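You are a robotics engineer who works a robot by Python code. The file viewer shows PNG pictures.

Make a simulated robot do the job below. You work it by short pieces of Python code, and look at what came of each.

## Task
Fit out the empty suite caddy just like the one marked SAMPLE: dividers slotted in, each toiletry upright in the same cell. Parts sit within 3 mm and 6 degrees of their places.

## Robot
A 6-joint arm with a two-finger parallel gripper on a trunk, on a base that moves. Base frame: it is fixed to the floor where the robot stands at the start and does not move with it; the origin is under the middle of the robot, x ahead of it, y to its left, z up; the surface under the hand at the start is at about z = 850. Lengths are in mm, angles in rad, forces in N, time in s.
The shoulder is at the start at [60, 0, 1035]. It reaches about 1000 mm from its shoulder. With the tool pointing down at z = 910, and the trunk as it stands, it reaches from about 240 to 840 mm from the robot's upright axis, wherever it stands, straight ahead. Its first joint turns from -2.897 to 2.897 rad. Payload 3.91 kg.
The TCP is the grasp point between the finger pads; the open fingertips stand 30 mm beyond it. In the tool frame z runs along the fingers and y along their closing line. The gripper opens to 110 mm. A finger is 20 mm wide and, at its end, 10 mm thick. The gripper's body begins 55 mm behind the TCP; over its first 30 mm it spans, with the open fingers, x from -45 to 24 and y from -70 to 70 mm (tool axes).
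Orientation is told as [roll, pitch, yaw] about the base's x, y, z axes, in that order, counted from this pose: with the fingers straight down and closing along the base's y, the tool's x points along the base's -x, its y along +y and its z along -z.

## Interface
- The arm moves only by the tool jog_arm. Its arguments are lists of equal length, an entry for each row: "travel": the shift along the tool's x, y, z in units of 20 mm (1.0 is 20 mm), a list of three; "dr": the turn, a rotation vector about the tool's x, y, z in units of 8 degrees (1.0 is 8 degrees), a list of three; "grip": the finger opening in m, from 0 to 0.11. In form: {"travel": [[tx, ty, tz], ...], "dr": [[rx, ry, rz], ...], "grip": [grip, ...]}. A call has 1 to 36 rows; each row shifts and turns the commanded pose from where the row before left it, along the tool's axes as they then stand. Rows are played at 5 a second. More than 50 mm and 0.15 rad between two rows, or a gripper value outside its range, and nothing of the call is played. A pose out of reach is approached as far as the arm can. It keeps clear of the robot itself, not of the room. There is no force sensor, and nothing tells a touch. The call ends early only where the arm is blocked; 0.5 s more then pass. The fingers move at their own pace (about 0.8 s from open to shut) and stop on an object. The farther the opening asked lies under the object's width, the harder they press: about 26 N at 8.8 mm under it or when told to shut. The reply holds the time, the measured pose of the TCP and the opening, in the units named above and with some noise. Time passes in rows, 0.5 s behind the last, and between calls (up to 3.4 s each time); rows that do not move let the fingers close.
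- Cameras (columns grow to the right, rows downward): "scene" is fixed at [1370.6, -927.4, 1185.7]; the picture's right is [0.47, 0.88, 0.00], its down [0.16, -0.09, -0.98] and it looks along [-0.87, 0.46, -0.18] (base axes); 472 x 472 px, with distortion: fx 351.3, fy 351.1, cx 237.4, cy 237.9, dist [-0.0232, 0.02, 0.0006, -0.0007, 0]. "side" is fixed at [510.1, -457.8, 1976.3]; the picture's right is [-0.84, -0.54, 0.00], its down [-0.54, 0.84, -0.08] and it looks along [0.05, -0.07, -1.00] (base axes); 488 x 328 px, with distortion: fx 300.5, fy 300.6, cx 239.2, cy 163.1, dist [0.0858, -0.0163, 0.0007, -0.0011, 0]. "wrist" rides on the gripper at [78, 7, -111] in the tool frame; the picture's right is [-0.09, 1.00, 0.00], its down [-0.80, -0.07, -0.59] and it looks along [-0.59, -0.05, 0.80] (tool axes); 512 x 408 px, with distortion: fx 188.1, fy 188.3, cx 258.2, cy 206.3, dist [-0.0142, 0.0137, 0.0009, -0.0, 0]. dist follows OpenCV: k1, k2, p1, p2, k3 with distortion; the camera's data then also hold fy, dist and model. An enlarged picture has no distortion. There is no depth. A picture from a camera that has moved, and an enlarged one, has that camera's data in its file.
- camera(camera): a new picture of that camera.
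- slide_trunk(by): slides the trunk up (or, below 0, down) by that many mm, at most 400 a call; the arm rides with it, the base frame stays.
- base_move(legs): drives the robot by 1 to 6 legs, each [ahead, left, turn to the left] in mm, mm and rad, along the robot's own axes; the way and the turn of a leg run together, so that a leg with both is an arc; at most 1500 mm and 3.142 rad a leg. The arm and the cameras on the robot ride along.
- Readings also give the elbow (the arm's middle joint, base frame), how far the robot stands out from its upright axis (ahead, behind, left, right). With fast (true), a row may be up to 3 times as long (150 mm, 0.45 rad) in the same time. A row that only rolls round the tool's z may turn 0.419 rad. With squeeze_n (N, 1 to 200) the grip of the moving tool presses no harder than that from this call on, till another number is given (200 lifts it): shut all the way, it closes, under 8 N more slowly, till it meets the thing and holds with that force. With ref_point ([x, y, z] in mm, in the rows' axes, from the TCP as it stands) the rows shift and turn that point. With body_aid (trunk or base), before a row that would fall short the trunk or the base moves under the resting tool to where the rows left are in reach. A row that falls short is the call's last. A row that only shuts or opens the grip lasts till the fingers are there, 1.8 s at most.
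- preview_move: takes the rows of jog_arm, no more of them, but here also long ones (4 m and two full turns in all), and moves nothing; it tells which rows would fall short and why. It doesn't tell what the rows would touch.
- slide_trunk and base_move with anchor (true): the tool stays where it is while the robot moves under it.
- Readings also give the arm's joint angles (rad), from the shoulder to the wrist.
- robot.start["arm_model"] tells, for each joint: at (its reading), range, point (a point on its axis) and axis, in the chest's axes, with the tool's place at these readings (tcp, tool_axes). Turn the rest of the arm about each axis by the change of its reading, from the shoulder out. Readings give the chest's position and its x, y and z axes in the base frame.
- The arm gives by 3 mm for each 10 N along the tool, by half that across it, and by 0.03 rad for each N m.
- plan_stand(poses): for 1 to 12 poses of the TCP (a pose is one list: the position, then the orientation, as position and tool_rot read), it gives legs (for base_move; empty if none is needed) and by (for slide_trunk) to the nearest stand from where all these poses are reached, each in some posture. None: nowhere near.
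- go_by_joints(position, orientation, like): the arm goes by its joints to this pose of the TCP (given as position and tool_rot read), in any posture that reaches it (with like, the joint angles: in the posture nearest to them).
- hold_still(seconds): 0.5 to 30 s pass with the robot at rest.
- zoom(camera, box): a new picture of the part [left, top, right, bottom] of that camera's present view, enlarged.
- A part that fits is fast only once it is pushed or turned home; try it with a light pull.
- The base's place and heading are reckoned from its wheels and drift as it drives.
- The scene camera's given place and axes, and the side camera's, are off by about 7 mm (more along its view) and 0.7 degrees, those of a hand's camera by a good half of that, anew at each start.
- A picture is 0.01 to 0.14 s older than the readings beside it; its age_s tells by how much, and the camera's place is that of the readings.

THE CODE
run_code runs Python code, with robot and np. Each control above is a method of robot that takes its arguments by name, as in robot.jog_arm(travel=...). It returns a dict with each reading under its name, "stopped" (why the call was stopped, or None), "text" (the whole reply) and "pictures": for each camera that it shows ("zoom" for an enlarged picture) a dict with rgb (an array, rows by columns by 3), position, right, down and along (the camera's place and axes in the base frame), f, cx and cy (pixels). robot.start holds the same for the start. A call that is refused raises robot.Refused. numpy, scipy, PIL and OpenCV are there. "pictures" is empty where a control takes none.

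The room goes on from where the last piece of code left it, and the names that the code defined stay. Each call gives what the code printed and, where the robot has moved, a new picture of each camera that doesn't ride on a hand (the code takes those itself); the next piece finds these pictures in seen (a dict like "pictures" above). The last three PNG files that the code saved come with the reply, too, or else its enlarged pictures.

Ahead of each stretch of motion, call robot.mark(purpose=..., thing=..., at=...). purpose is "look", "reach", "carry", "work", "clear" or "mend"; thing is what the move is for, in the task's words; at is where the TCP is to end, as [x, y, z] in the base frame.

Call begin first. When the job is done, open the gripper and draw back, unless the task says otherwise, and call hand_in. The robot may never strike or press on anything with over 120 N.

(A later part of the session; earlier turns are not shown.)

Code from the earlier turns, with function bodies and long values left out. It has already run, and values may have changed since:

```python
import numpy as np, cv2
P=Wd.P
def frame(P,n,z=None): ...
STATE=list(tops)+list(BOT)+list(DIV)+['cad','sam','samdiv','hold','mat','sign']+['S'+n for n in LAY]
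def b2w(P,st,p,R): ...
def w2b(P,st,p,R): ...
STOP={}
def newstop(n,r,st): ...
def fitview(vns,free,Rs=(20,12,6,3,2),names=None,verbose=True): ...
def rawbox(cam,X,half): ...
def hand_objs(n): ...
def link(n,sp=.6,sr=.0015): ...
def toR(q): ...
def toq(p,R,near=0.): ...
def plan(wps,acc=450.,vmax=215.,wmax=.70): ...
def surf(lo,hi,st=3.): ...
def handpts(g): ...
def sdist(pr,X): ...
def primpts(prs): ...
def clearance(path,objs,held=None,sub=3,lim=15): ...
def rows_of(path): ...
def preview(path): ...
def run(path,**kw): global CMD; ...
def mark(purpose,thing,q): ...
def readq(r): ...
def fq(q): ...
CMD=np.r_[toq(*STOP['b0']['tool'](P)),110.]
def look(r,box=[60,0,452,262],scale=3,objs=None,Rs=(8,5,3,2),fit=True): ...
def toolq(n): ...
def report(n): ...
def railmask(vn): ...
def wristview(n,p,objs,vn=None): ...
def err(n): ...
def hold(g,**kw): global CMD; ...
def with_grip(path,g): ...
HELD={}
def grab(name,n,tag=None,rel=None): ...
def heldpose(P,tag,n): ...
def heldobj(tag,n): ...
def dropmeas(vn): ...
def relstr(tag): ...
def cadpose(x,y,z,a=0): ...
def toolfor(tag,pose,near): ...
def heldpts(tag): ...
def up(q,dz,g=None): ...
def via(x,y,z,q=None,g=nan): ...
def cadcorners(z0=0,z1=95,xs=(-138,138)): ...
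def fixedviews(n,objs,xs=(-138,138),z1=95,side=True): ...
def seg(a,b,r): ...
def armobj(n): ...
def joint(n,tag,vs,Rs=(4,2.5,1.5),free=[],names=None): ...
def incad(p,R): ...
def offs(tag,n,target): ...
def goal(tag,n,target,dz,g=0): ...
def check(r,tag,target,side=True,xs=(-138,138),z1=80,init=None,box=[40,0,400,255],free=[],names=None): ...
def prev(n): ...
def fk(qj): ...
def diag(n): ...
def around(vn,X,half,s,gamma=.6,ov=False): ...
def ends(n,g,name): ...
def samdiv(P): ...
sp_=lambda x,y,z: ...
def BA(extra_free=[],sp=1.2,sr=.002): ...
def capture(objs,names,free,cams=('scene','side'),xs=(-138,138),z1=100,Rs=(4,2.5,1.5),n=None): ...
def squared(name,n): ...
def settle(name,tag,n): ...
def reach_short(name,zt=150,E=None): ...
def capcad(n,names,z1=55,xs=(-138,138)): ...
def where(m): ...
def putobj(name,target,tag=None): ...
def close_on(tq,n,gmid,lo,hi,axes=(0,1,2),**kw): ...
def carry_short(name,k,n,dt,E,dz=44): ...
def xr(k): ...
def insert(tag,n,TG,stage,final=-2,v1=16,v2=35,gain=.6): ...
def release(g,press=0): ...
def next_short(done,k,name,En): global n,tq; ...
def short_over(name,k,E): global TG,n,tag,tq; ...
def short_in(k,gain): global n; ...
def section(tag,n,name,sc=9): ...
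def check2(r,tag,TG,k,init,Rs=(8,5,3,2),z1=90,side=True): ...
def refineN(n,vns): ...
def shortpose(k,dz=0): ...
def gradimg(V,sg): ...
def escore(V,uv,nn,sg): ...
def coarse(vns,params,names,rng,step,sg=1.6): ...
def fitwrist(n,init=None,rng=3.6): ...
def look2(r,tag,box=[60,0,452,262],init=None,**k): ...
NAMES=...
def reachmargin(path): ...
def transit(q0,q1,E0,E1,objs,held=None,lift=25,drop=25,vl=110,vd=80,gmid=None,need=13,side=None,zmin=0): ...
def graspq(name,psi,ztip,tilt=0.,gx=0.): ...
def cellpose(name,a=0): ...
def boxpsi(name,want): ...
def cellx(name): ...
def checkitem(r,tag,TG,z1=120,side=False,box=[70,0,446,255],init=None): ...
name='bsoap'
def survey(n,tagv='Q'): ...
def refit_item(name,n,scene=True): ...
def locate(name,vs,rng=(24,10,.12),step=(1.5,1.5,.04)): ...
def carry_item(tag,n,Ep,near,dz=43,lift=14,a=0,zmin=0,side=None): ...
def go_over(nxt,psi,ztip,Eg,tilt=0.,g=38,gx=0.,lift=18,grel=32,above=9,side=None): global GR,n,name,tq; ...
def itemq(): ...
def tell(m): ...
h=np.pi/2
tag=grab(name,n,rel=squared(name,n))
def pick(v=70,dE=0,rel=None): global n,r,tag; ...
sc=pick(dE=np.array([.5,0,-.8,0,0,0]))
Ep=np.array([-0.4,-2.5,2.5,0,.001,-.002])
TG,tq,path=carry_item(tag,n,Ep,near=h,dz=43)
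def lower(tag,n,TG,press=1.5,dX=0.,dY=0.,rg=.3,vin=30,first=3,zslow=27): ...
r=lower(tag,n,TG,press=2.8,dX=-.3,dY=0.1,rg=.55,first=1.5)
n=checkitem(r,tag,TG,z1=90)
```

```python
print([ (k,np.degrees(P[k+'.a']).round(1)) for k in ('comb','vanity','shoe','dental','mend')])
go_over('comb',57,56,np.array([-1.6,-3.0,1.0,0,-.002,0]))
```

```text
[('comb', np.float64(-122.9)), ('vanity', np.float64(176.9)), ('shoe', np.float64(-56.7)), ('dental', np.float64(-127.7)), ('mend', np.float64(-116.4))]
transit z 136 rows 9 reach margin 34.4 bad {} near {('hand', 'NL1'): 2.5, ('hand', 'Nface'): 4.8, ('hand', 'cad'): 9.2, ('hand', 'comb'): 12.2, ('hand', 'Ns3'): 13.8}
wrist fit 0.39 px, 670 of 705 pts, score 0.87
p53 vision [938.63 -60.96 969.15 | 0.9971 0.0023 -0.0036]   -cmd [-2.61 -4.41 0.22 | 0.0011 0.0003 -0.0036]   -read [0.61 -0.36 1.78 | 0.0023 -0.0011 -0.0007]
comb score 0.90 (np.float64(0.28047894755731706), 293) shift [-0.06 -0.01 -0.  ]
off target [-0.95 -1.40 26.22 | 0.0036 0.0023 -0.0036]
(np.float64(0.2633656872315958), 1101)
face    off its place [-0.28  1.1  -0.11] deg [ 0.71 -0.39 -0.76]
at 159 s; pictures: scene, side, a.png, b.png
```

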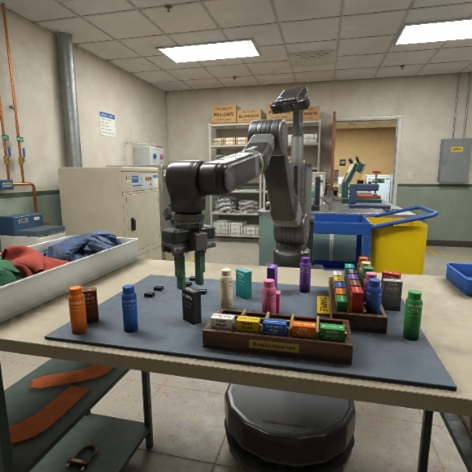

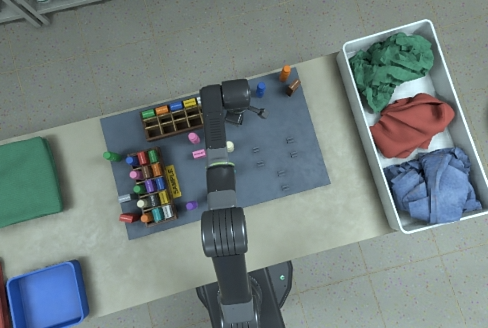

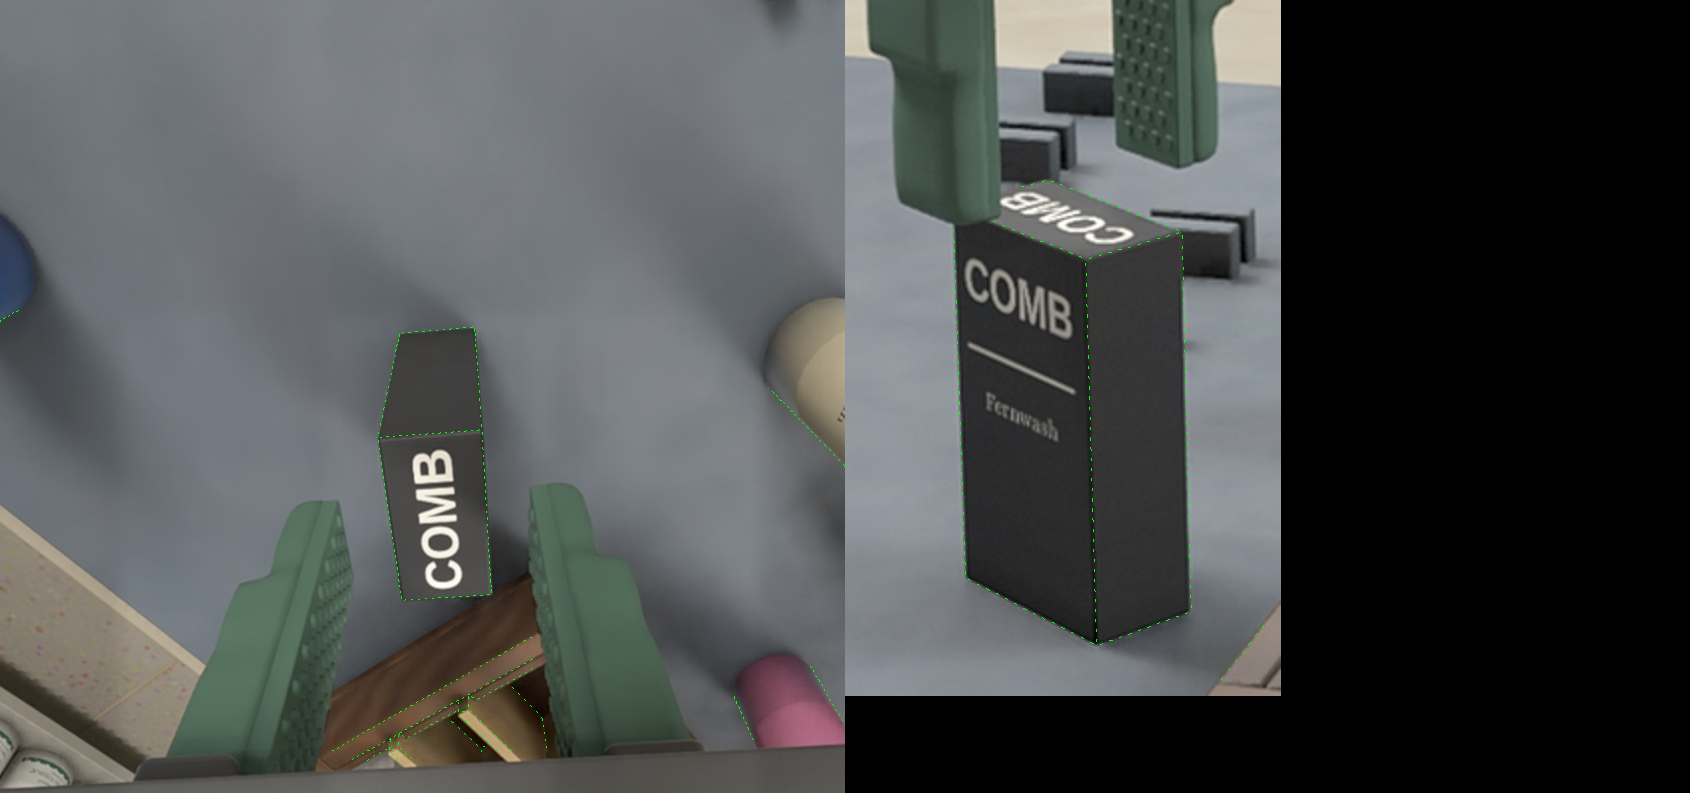

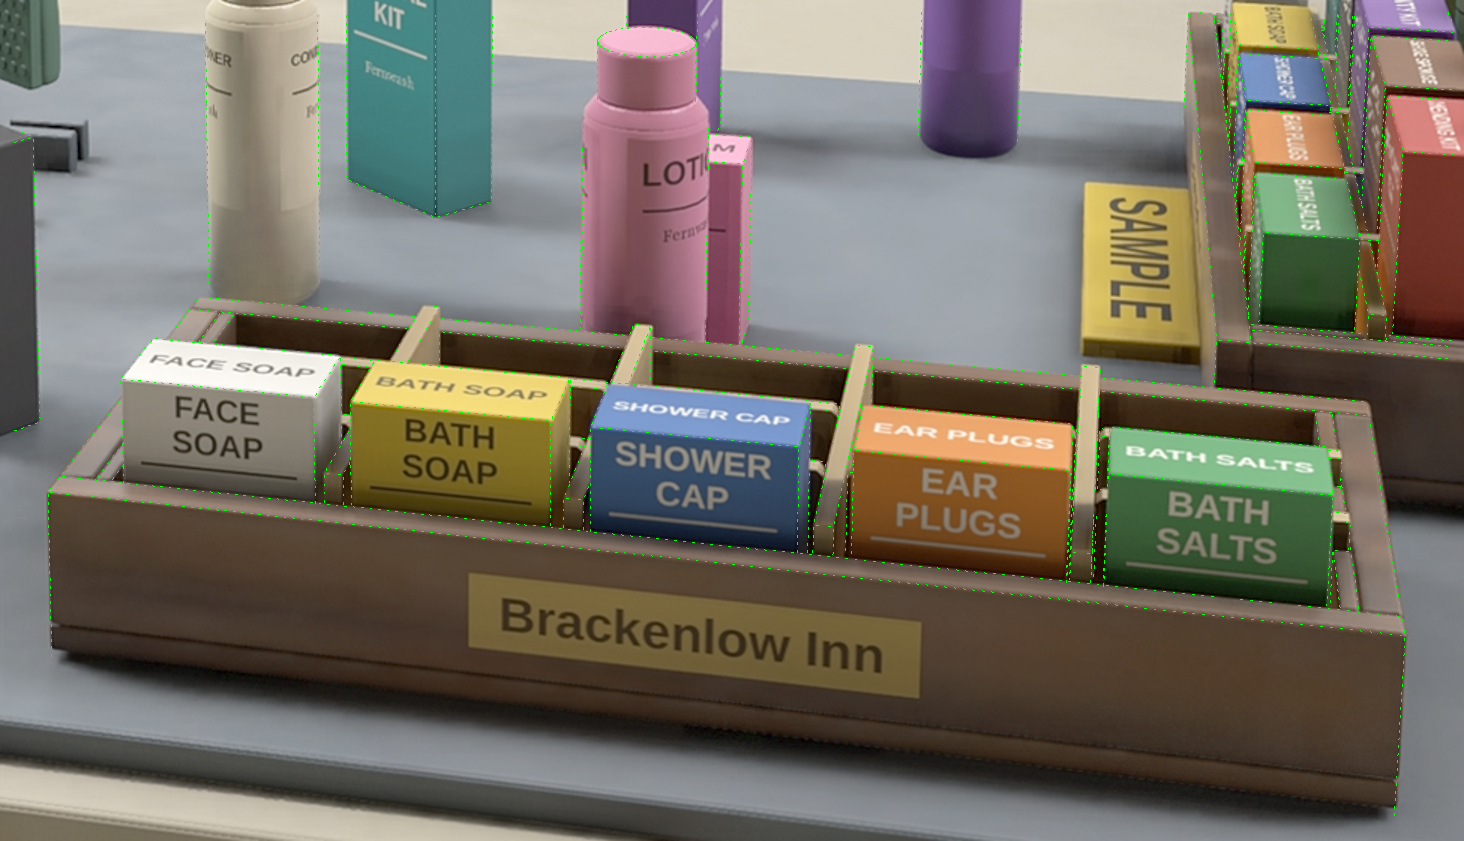

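```python
sc=pick(dE=np.array([.3,.8,0,0,0,0]))
assert 19.5<r['gripper_width']<22.5 and sc>.7
Ep=np.array([-0.9,-2.6,2.2,0,.0,.0])
TG,tq,path=carry_item(tag,n,Ep,near=-h,dz=43)
assert reachmargin(path)>5
print(preview(path))
mark('carry',NAMES[name],tq); r=run(path); n=checkitem(r,tag,TG,z1=140)
```

```text
descent {('hand', 'comb'): (8.0, 1.0)}
grip 20.6
wrist fit 0.30 px, 346 of 383 pts, score 0.90
p54 vision [939.18 -58.85 944.25 | 0.9920 -0.0018 -0.0016]   -cmd [-2.71 -2.91 1.56 | -0.0009 -0.0017 -0.0034]   -read [0.15 -0.48 -0.23 | 0.0003 -0.0002 0.0013]
held score 0.8261508147840338 [np.float64(0.4), np.float64(0.2), np.float64(-0.8)]
transit z 163 rows 25 reach margin 48.3 bad {} near {('held', 'mat'): 0.8, ('held', 'Ns3'): 7.2, ('held', 'Ns1'): 7.3, ('held', 'NL1'): 7.4, ('held', 'NL2'): 7.4, ('held', 'Nbsoap'): 8.6}
place [1003.79 90.32 951.45 | -1.5695 -0.0000 -0.0016]
every row is in reach
wrist fit 0.44 px, 1747 of 1951 pts, score 0.93
p55 vision [1004.25 90.37 993.73 | -1.5655 0.0035 0.0020]   -cmd [-0.44 -2.55 1.48 | 0.0040 0.0035 0.0036]   -read [1.51 -0.18 -0.87 | -0.0002 -0.0007 0.0005]
joint (np.float64(0.38771134963528536), 1985) {'Wp55': (98, np.float64(0.25)), 'Cp55': (157, np.float64(0.13))}
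p55 vision [1004.18 90.40 993.72 | -1.5654 0.0033 0.0017]   -cmd [-0.51 -2.52 1.47 | 0.0041 0.0033 0.0033]   -read [1.44 -0.15 -0.89 | -0.0002 -0.0009 0.0002]
in tool: t=[ 0.49 -0.6  87.3 ]  x-axis=[1.0, -0.002, -0.0034] z-axis=[-0.0034, 0.012, -0.9999]
off (caddy axes): dp [-0.05  0.71 41.5 ]  drot [0.0154, -0.0051, 0.0061]
at 166 s; pictures: scene, side, c.png, a.png
```

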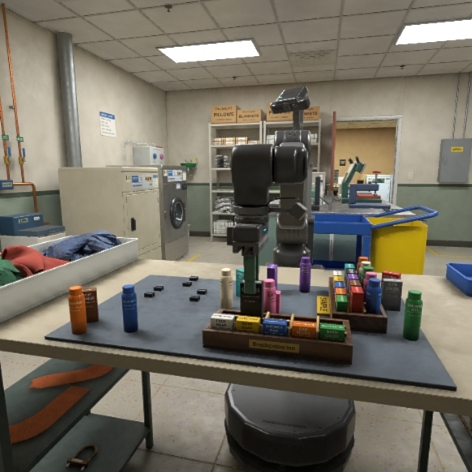

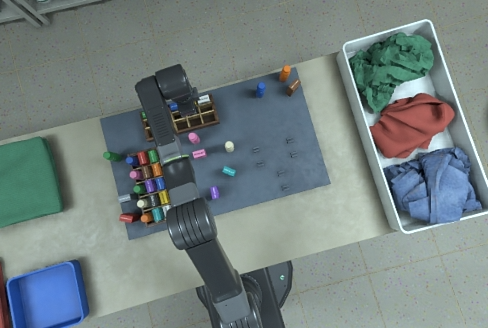

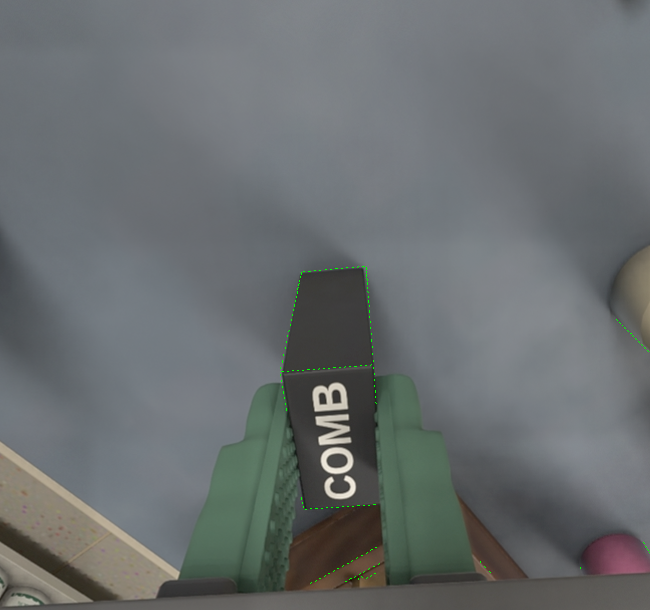

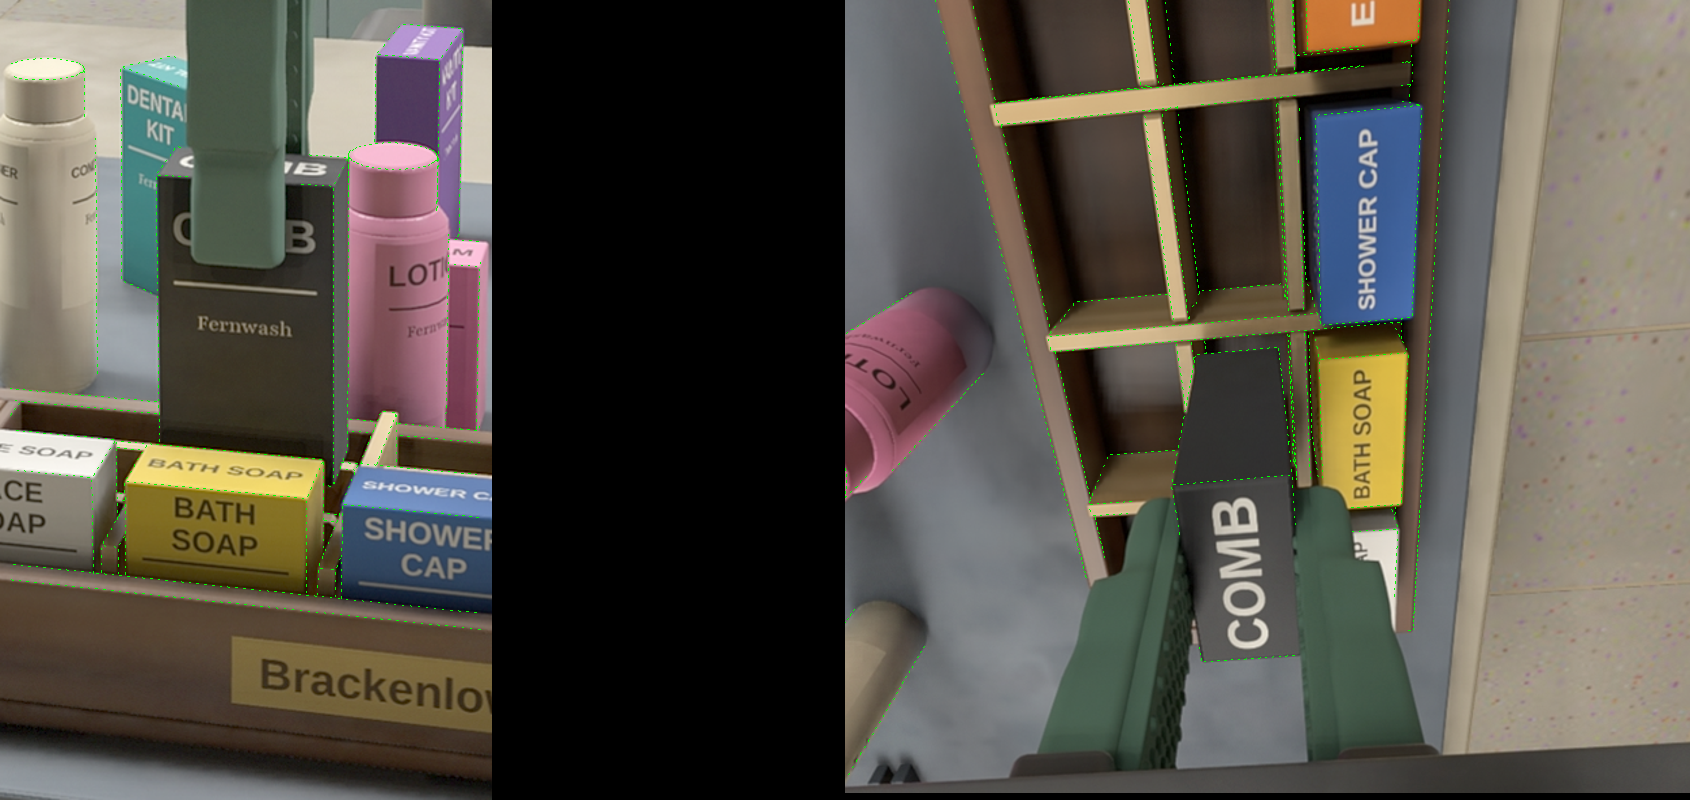

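```python
r=lower(tag,n,TG,press=2.0,dX=-.4,dY=0.,rg=.4,first=2); n=checkitem(r,tag,TG,z1=110)
```

```text
correction [ 0.57  0.23 -1.99] [-0.0025, -0.0062, -0.002] here 41.5
wrist fit 0.38 px, 1784 of 1984 pts, score 0.92
p56 vision [1004.06 90.22 952.39 | -1.5733 -0.0040 0.0034]   -cmd [-1.19 -2.93 3.63 | -0.0014 0.0022 0.0070]   -read [-0.20 0.74 -0.15 | -0.0011 -0.0002 0.0028]
joint (np.float64(0.3632010622190578), 1933) {'Wp56': (65, np.float64(0.37)), 'Cp56': (87, np.float64(0.13))}
p56 vision [1004.07 90.22 952.37 | -1.5733 -0.0038 0.0033]   -cmd [-1.19 -2.93 3.60 | -0.0014 0.0023 0.0069]   -read [-0.19 0.75 -0.17 | -0.0011 -0.0001 0.0028]
in tool: t=[ 0.34 -0.28 87.46]  x-axis=[1.0, -0.0022, -0.0024] z-axis=[-0.0024, 0.0007, -1.0]
off (caddy axes): dp [-0.24 -0.14 -0.02]  drot [-0.0032, -0.0056, -0.0016]
at 168 s; pictures: scene, side, a.png
```

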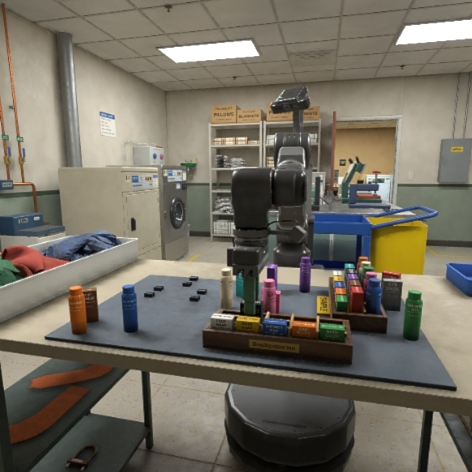

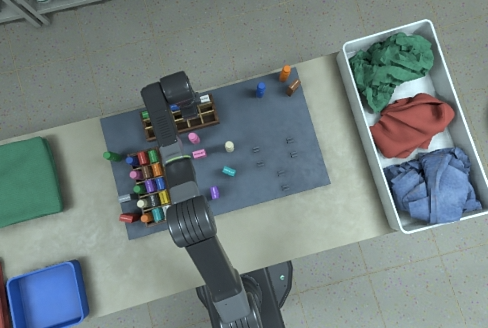

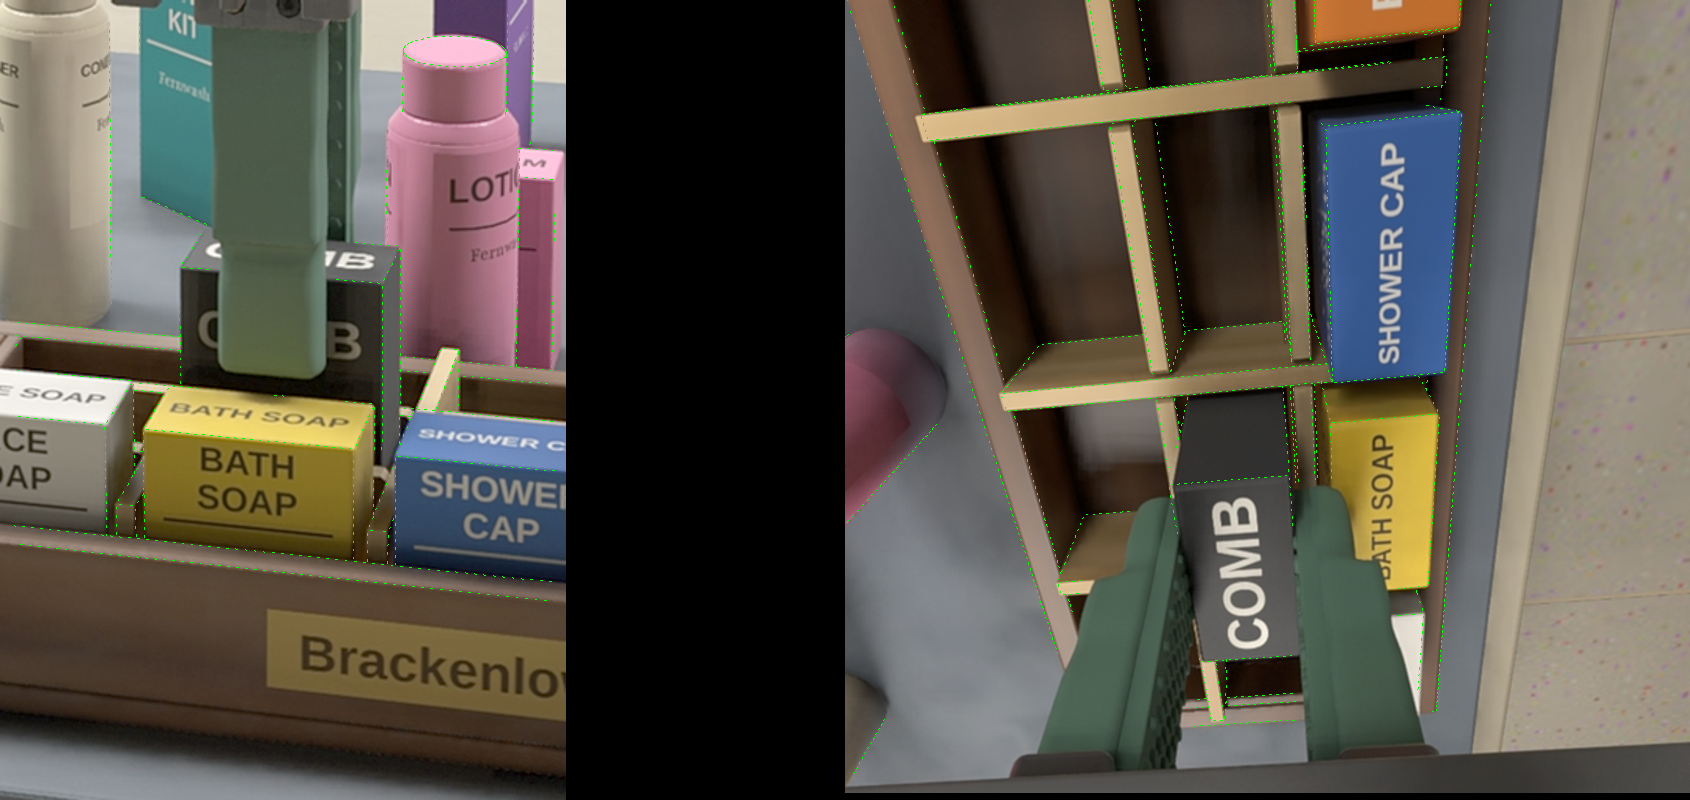

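```python
go_over('vanity',-3,56,np.array([-2.4,-2.2,2.0,0,0,0]),lift=24)
```

```text
transit z 143 rows 17 reach margin 59.2 bad {} near {('hand', 'Nbsoap'): 3.9, ('hand', 'Ncomb'): 4.9, ('hand', 'vanity'): 12.2}
wrist fit 0.38 px, 725 of 759 pts, score 0.87
p57 vision [698.44 87.11 970.66 | -0.0540 -0.0024 0.0021]   -cmd [-3.39 -2.08 2.74 | 0.0001 -0.0024 0.0021]   -read [-1.58 -0.76 -1.23 | 0.0012 0.0002 0.0028]
vanity score 0.95 (np.float64(0.20856879045609794), 214) shift [-0.03  0.01 -0.  ]
off target [-0.96 0.10 27.74 | 0.0030 -0.0024 0.0021]
(np.float64(0.27439308080131086), 1280)
comb    off its place [-0.7   0.23  0.04] deg [ 0.16 -0.01 -0.34]
at 174 s; pictures: scene, side, a.png, b.png
```

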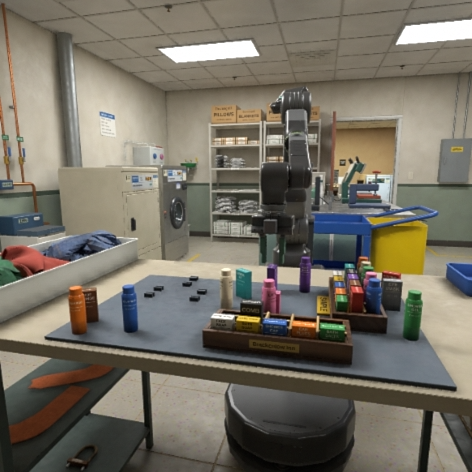

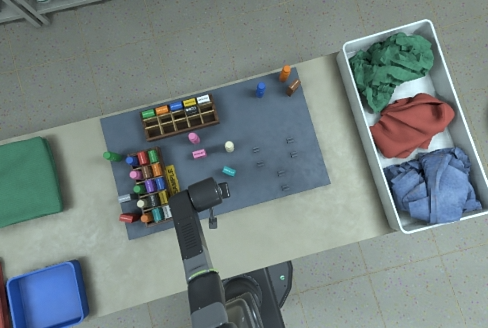

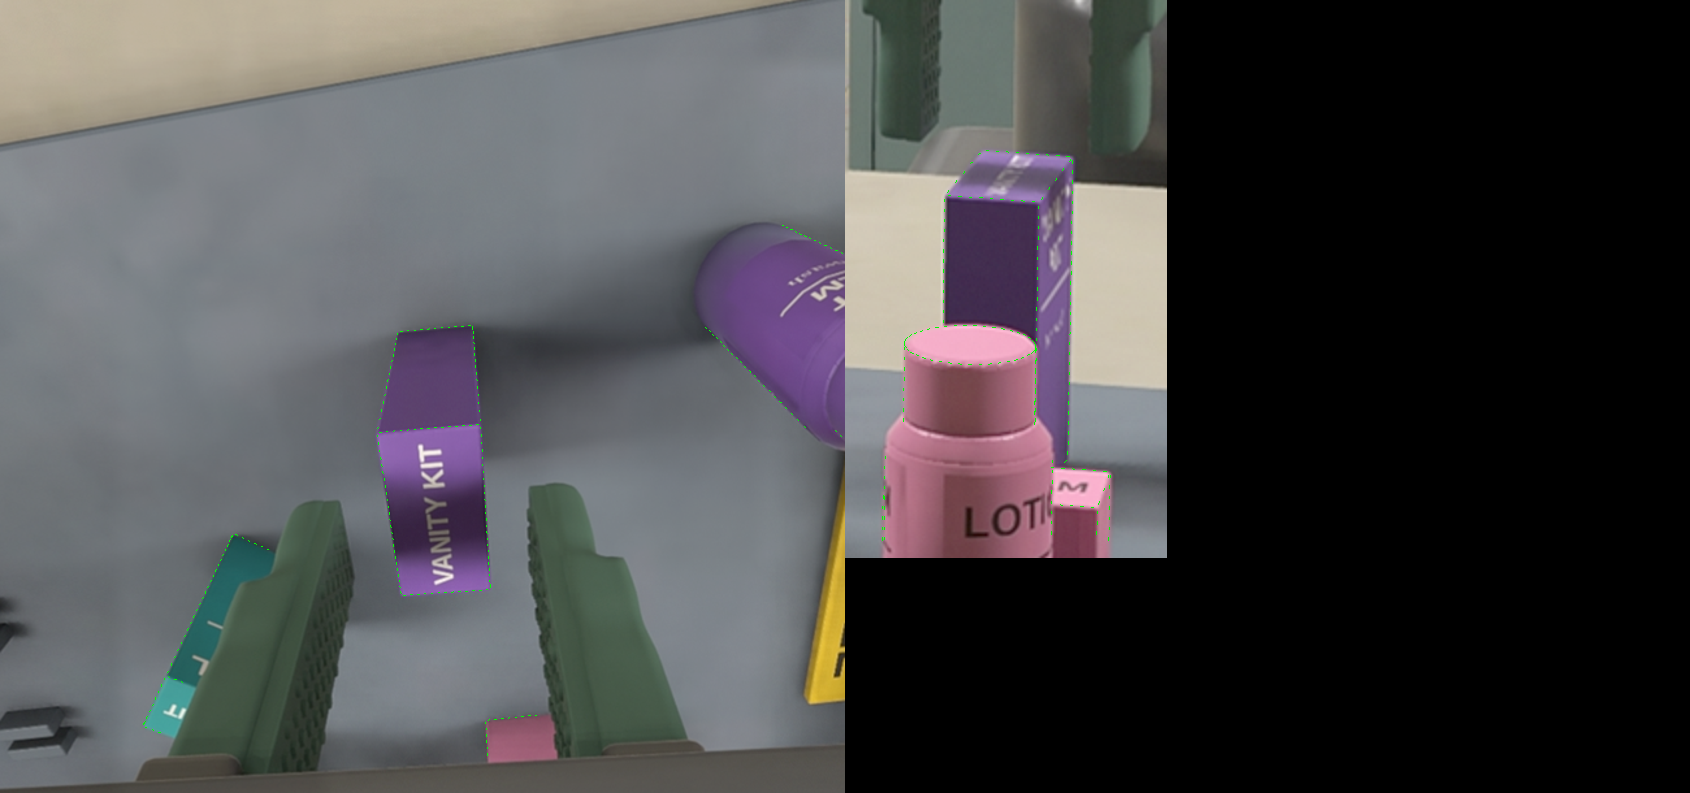

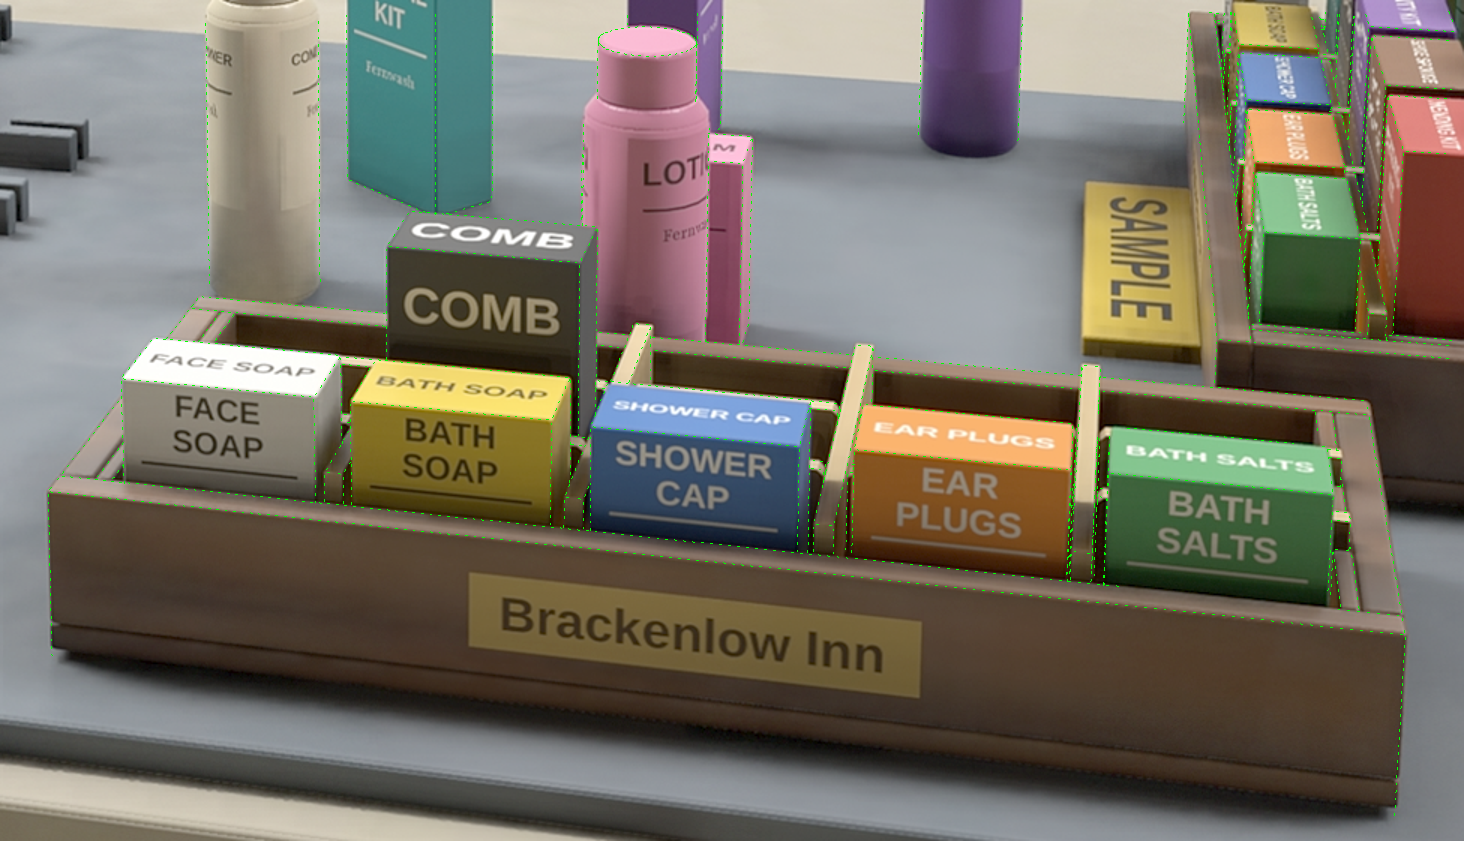

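```python
def carry_item(tag,n,Ep,near,dz=43,lift=14,a=0,zmin=0,side=None,drop=12):
    name=HELD[tag]['name']; TG=cellpose(name,a); tq=toolfor(tag,TG,near); qh=up(tq-Ep,dz,0)
    path=transit(CMD,qh,err(n),Ep,STATE,heldpts(tag),lift=lift,drop=drop,vl=90,vd=80,zmin=zmin,side=side)
    print('place',fq(tq)); return TG,tq,path
sc=pick(dE=np.array([.8,0,-.5,0,0,0]))
assert 19.5<r['gripper_width']<22.5 and sc>.7
Ep=np.array([-0.6,-2.6,2.0,0,.0,.002])
TG,tq,path=carry_item(tag,n,Ep,near=-h,dz=43,drop=26)
assert reachmargin(path)>5
mark('carry',NAMES[name],tq); r=run(path); n=checkitem(r,tag,TG,z1=140)
```

```text
descent {('hand', 'vanity'): (8.1, 1.7)}
grip 20.5
wrist fit 0.40 px, 342 of 381 pts, score 0.83
p58 vision [700.39 85.14 941.71 | -0.0554 -0.0025 0.0039]   -cmd [-1.60 -3.95 1.03 | 0.0016 -0.0036 0.0049]   -read [-0.19 -0.01 -0.86 | 0.0008 0.0001 0.0016]
held score 0.8810509888736591 [np.float64(-0.4), np.float64(0.2), np.float64(0.4)]
transit z 200 rows 16 reach margin 40.4 bad {} near {('held', 'mat'): -0.4, ('held', 'NL1'): 7.4, ('held', 'NL2'): 7.4, ('held', 'Ns1'): 7.4, ('held', 'Ns4'): 7.5, ('held', 'Ncomb'): 8.5}
place [1003.84 140.83 950.12 | -1.5691 0.0000 0.0039]
wrist fit 0.34 px, 1881 of 2072 pts, score 0.92
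p59 vision [1003.36 140.08 990.34 | -1.5709 0.0030 0.0055]   -cmd [-1.08 -3.35 -0.77 | -0.0017 0.0030 0.0036]   -read [-0.39 -1.06 0.23 | 0.0014 -0.0013 -0.0001]
joint (np.float64(0.3119645855650519), 2158) {'Wp59': (119, np.float64(0.22)), 'Cp59': (164, np.float64(0.18))}
p59 vision [1003.36 140.09 990.34 | -1.5708 0.0030 0.0054]   -cmd [-1.07 -3.33 -0.78 | -0.0017 0.0030 0.0035]   -read [-0.38 -1.05 0.23 | 0.0014 -0.0013 -0.0002]
in tool: t=[ 0.82  0.42 84.6 ]  x-axis=[1.0, 0.0001, 0.0005] z-axis=[0.0005, -0.0059, -1.0]
off (caddy axes): dp [-0.15  0.5  40.83]  drot [-0.0029, -0.0049, -0.0018]
at 179 s; pictures: scene, side, c.png, a.png
```

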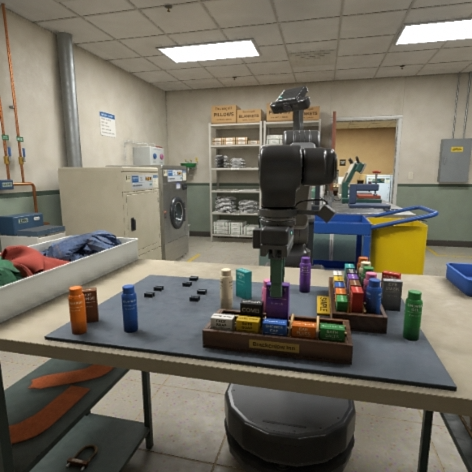

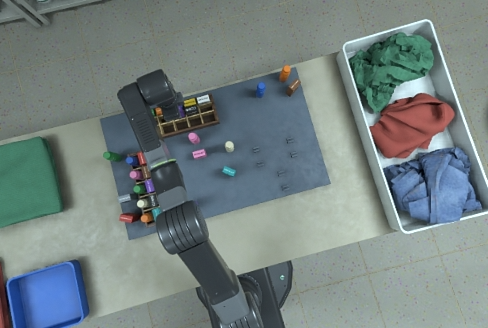

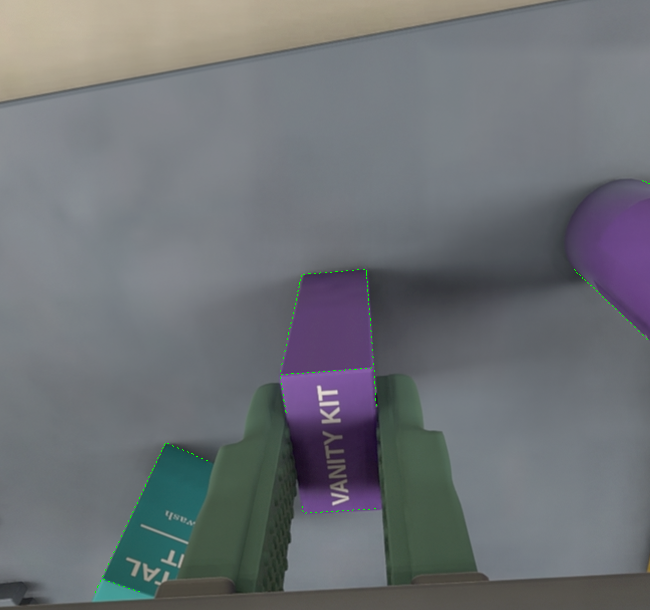

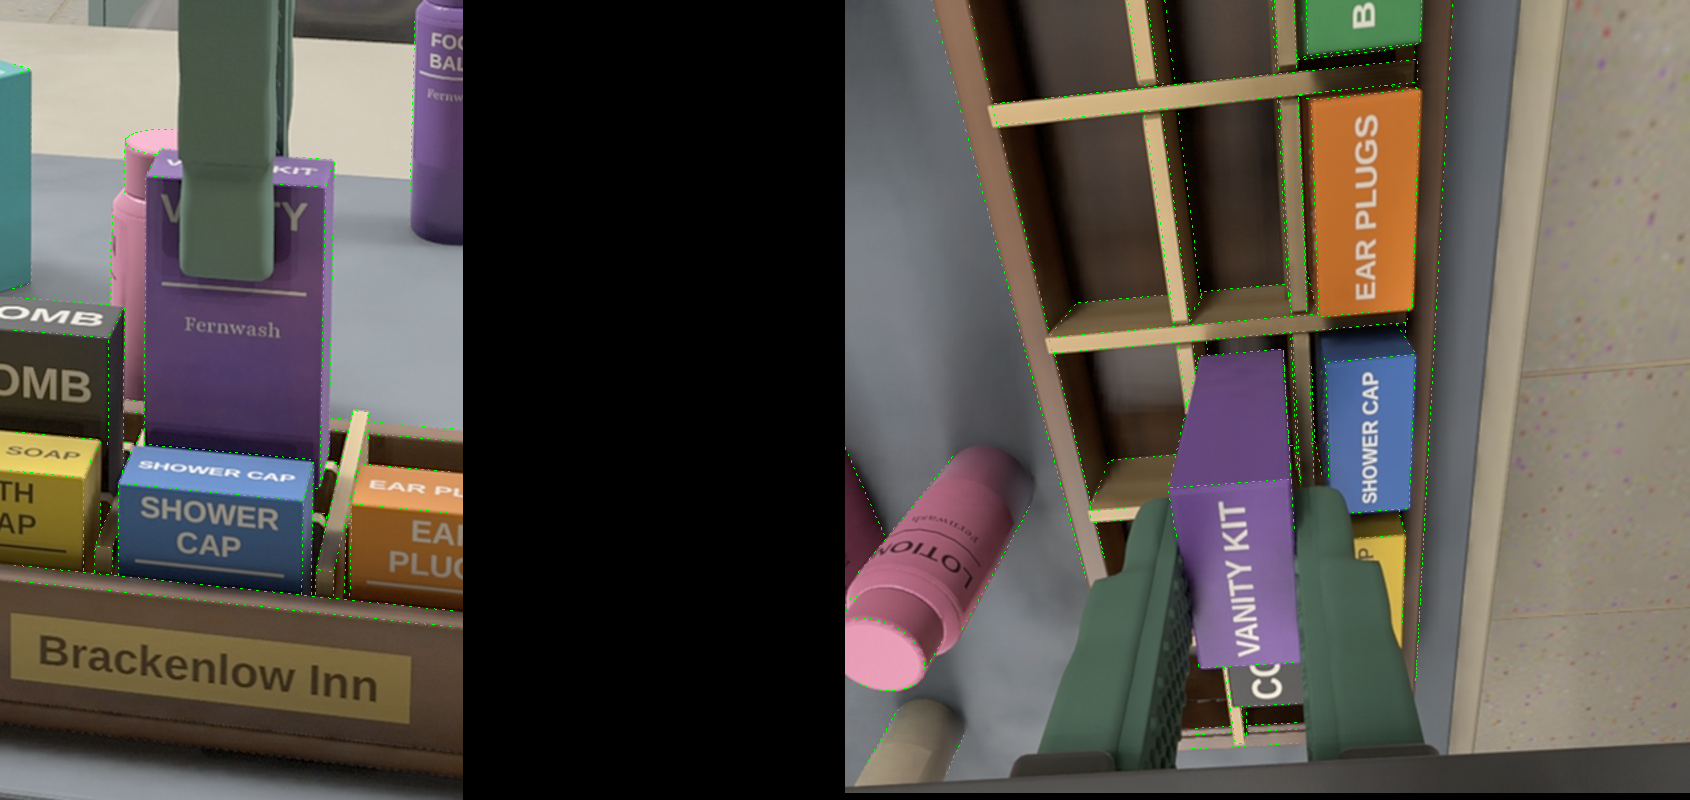

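```python
r=lower(tag,n,TG,press=2.3,dX=0,dY=0.2,rg=.3,first=1.5); n=checkitem(r,tag,TG,z1=110)
```

```text
correction [ 0.58  0.07 -1.5 ] [0.0005, 0.0009, -0.0015] here 40.8
wrist fit 0.31 px, 1769 of 1958 pts, score 0.92
p60 vision [1004.96 140.22 950.34 | -1.5704 0.0037 0.0047]   -cmd [-0.05 -3.28 2.34 | -0.0019 0.0029 0.0042]   -read [0.01 -1.44 1.18 | -0.0002 -0.0005 -0.0009]
joint (np.float64(0.31123712671456916), 1944) {'Wp60': (82, np.float64(0.33)), 'Cp60': (94, np.float64(0.22))}
p60 vision [1004.96 140.21 950.34 | -1.5704 0.0037 0.0047]   -cmd [-0.05 -3.29 2.35 | -0.0019 0.0028 0.0043]   -read [0.01 -1.44 1.19 | -0.0002 -0.0005 -0.0008]
in tool: t=[ 0.52  0.31 84.51]  x-axis=[1.0, 0.0039, 0.0033] z-axis=[0.0033, -0.006, -1.0]
off (caddy axes): dp [-0.38 -0.92  0.91]  drot [-0.0023, -0.0014, -0.0052]
at 181 s; pictures: scene, side, a.png
```

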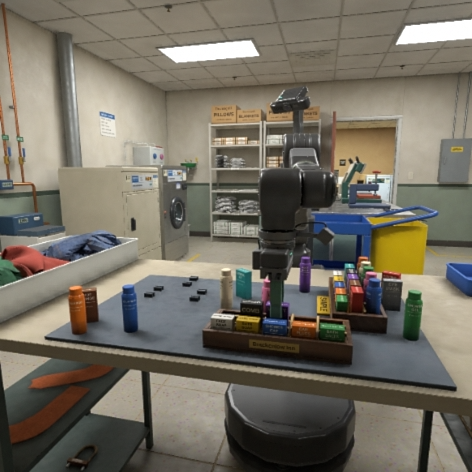

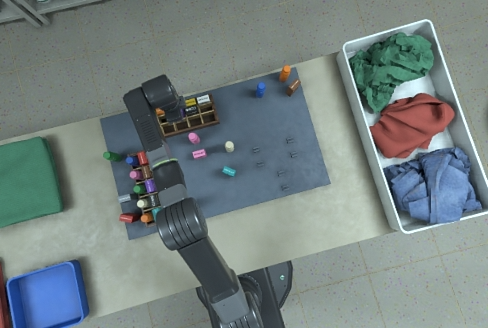

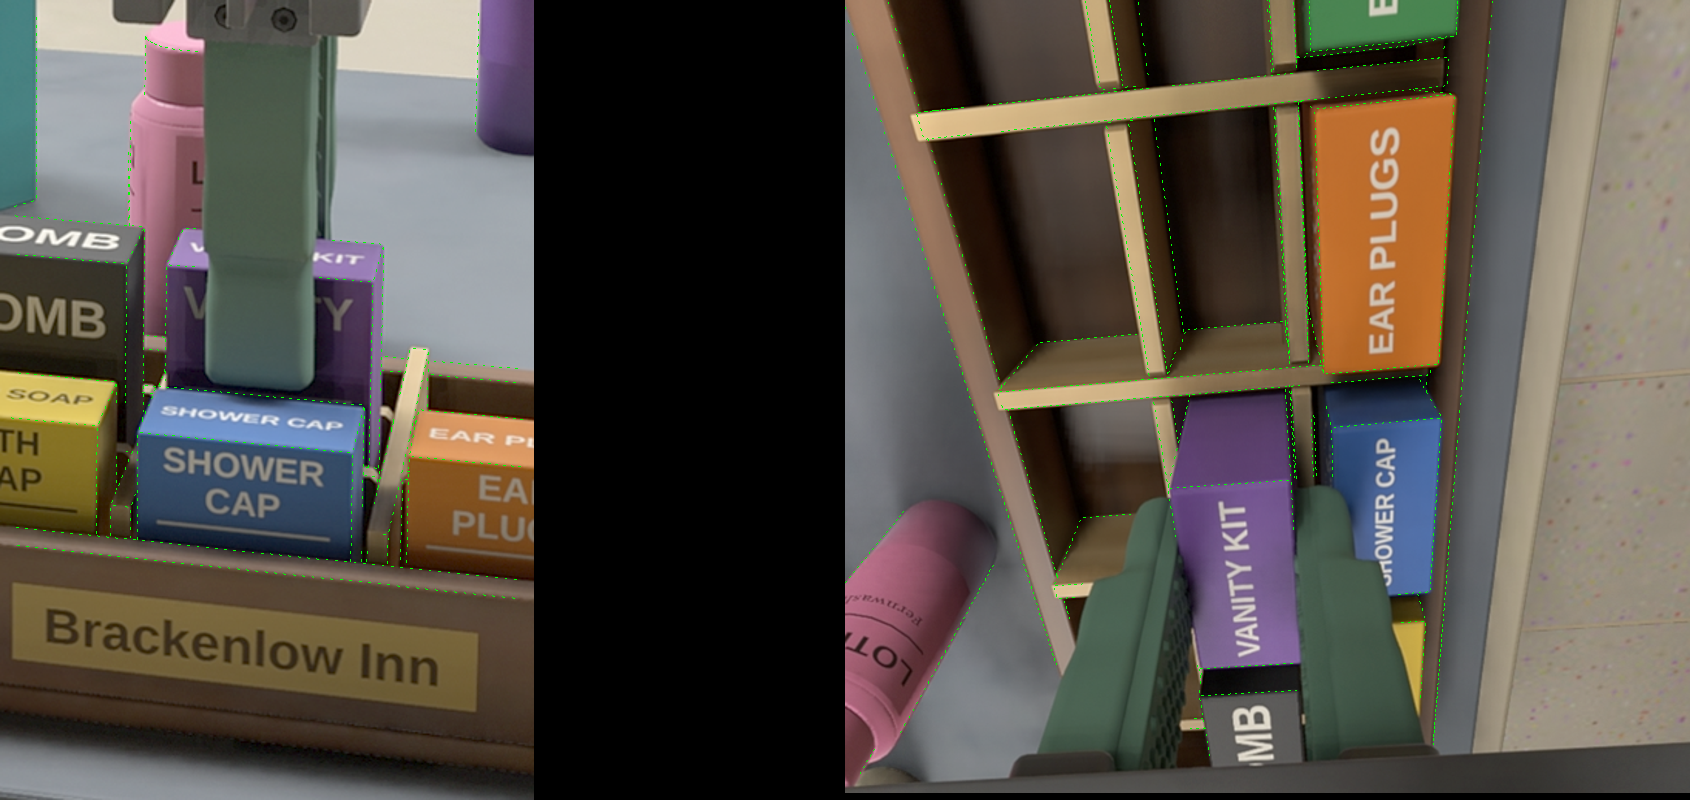

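```python
for tl in(-.18,-.22,-.26,-.3):
    q=graspq('shoe',boxpsi('shoe',-57),58,tl); print(tl,[round(reachmargin([np.r_[up(np.r_[q,0],z)]]),1) for z in(0,28,60,100)],clearance(np.array([np.r_[q,35],up(np.r_[q,35],30)]),STATE))
print(frame(P,'shoe')[0],frame(P,'orange')[0],frame(P,'blue')[0])
```

```text
-0.18 [np.float64(15.4), np.float64(8.8), np.float64(0.2), np.float64(-12.4)] {('hand', 'shoe'): (6.7, 0.3), ('hand', 'orange'): (11.6, 0.3)}
-0.22 [np.float64(23.7), np.float64(17.1), np.float64(8.4), np.float64(-4.1)] {('hand', 'shoe'): (6.7, 0.3), ('hand', 'orange'): (11.6, 0.3)}
-0.26 [np.float64(31.9), np.float64(25.3), np.float64(16.7), np.float64(4.1)] {('hand', 'shoe'): (6.7, 0.3), ('hand', 'orange'): (11.6, 0.0)}
-0.3 [np.float64(40.1), np.float64(33.6), np.float64(24.9), np.float64(12.3)] {('hand', 'shoe'): (6.7, 0.3), ('hand', 'orange'): (11.6, 0.0)}
[ 994.46 -287.85  856.92] [1048.55 -270.39  856.92] [1014.71 -169.02  856.92]
at 181 s; pictures: none, as the robot has not moved
```

```python
go_over('shoe',-57,58.5,np.array([-2.2,-3.4,0.5,0,0,0]),tilt=-.27,g=35,lift=26)
```

```text
transit z 146 rows 16 reach margin 20.2 bad {} near {('hand', 'Nshower'): 2.7, ('hand', 'Nvanity'): 5.0, ('hand', 'shoe'): 11.2}
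wrist fit 0.34 px, 337 of 366 pts, score 0.88
p61 vision [989.00 -281.11 970.65 | -0.9923 -0.0004 -0.2678]   -cmd [-3.27 -3.34 -0.35 | -0.0019 -0.0004 0.0022]   -read [-0.96 0.03 -0.35 | 0.0011 0.0005 -0.0008]
shoe score 0.93 (np.float64(0.24969836221351271), 254) shift [-0.03  0.05 -0.  ]
off target [-1.05 0.00 26.32 | -0.0008 -0.0004 0.0022]
(np.float64(0.276401340264444), 1252)
vanity  off its place [-0.26 -0.88  0.05] deg [ 0.43 -0.14 -0.35]
at 186 s; pictures: scene, side, a.png, b.png
```

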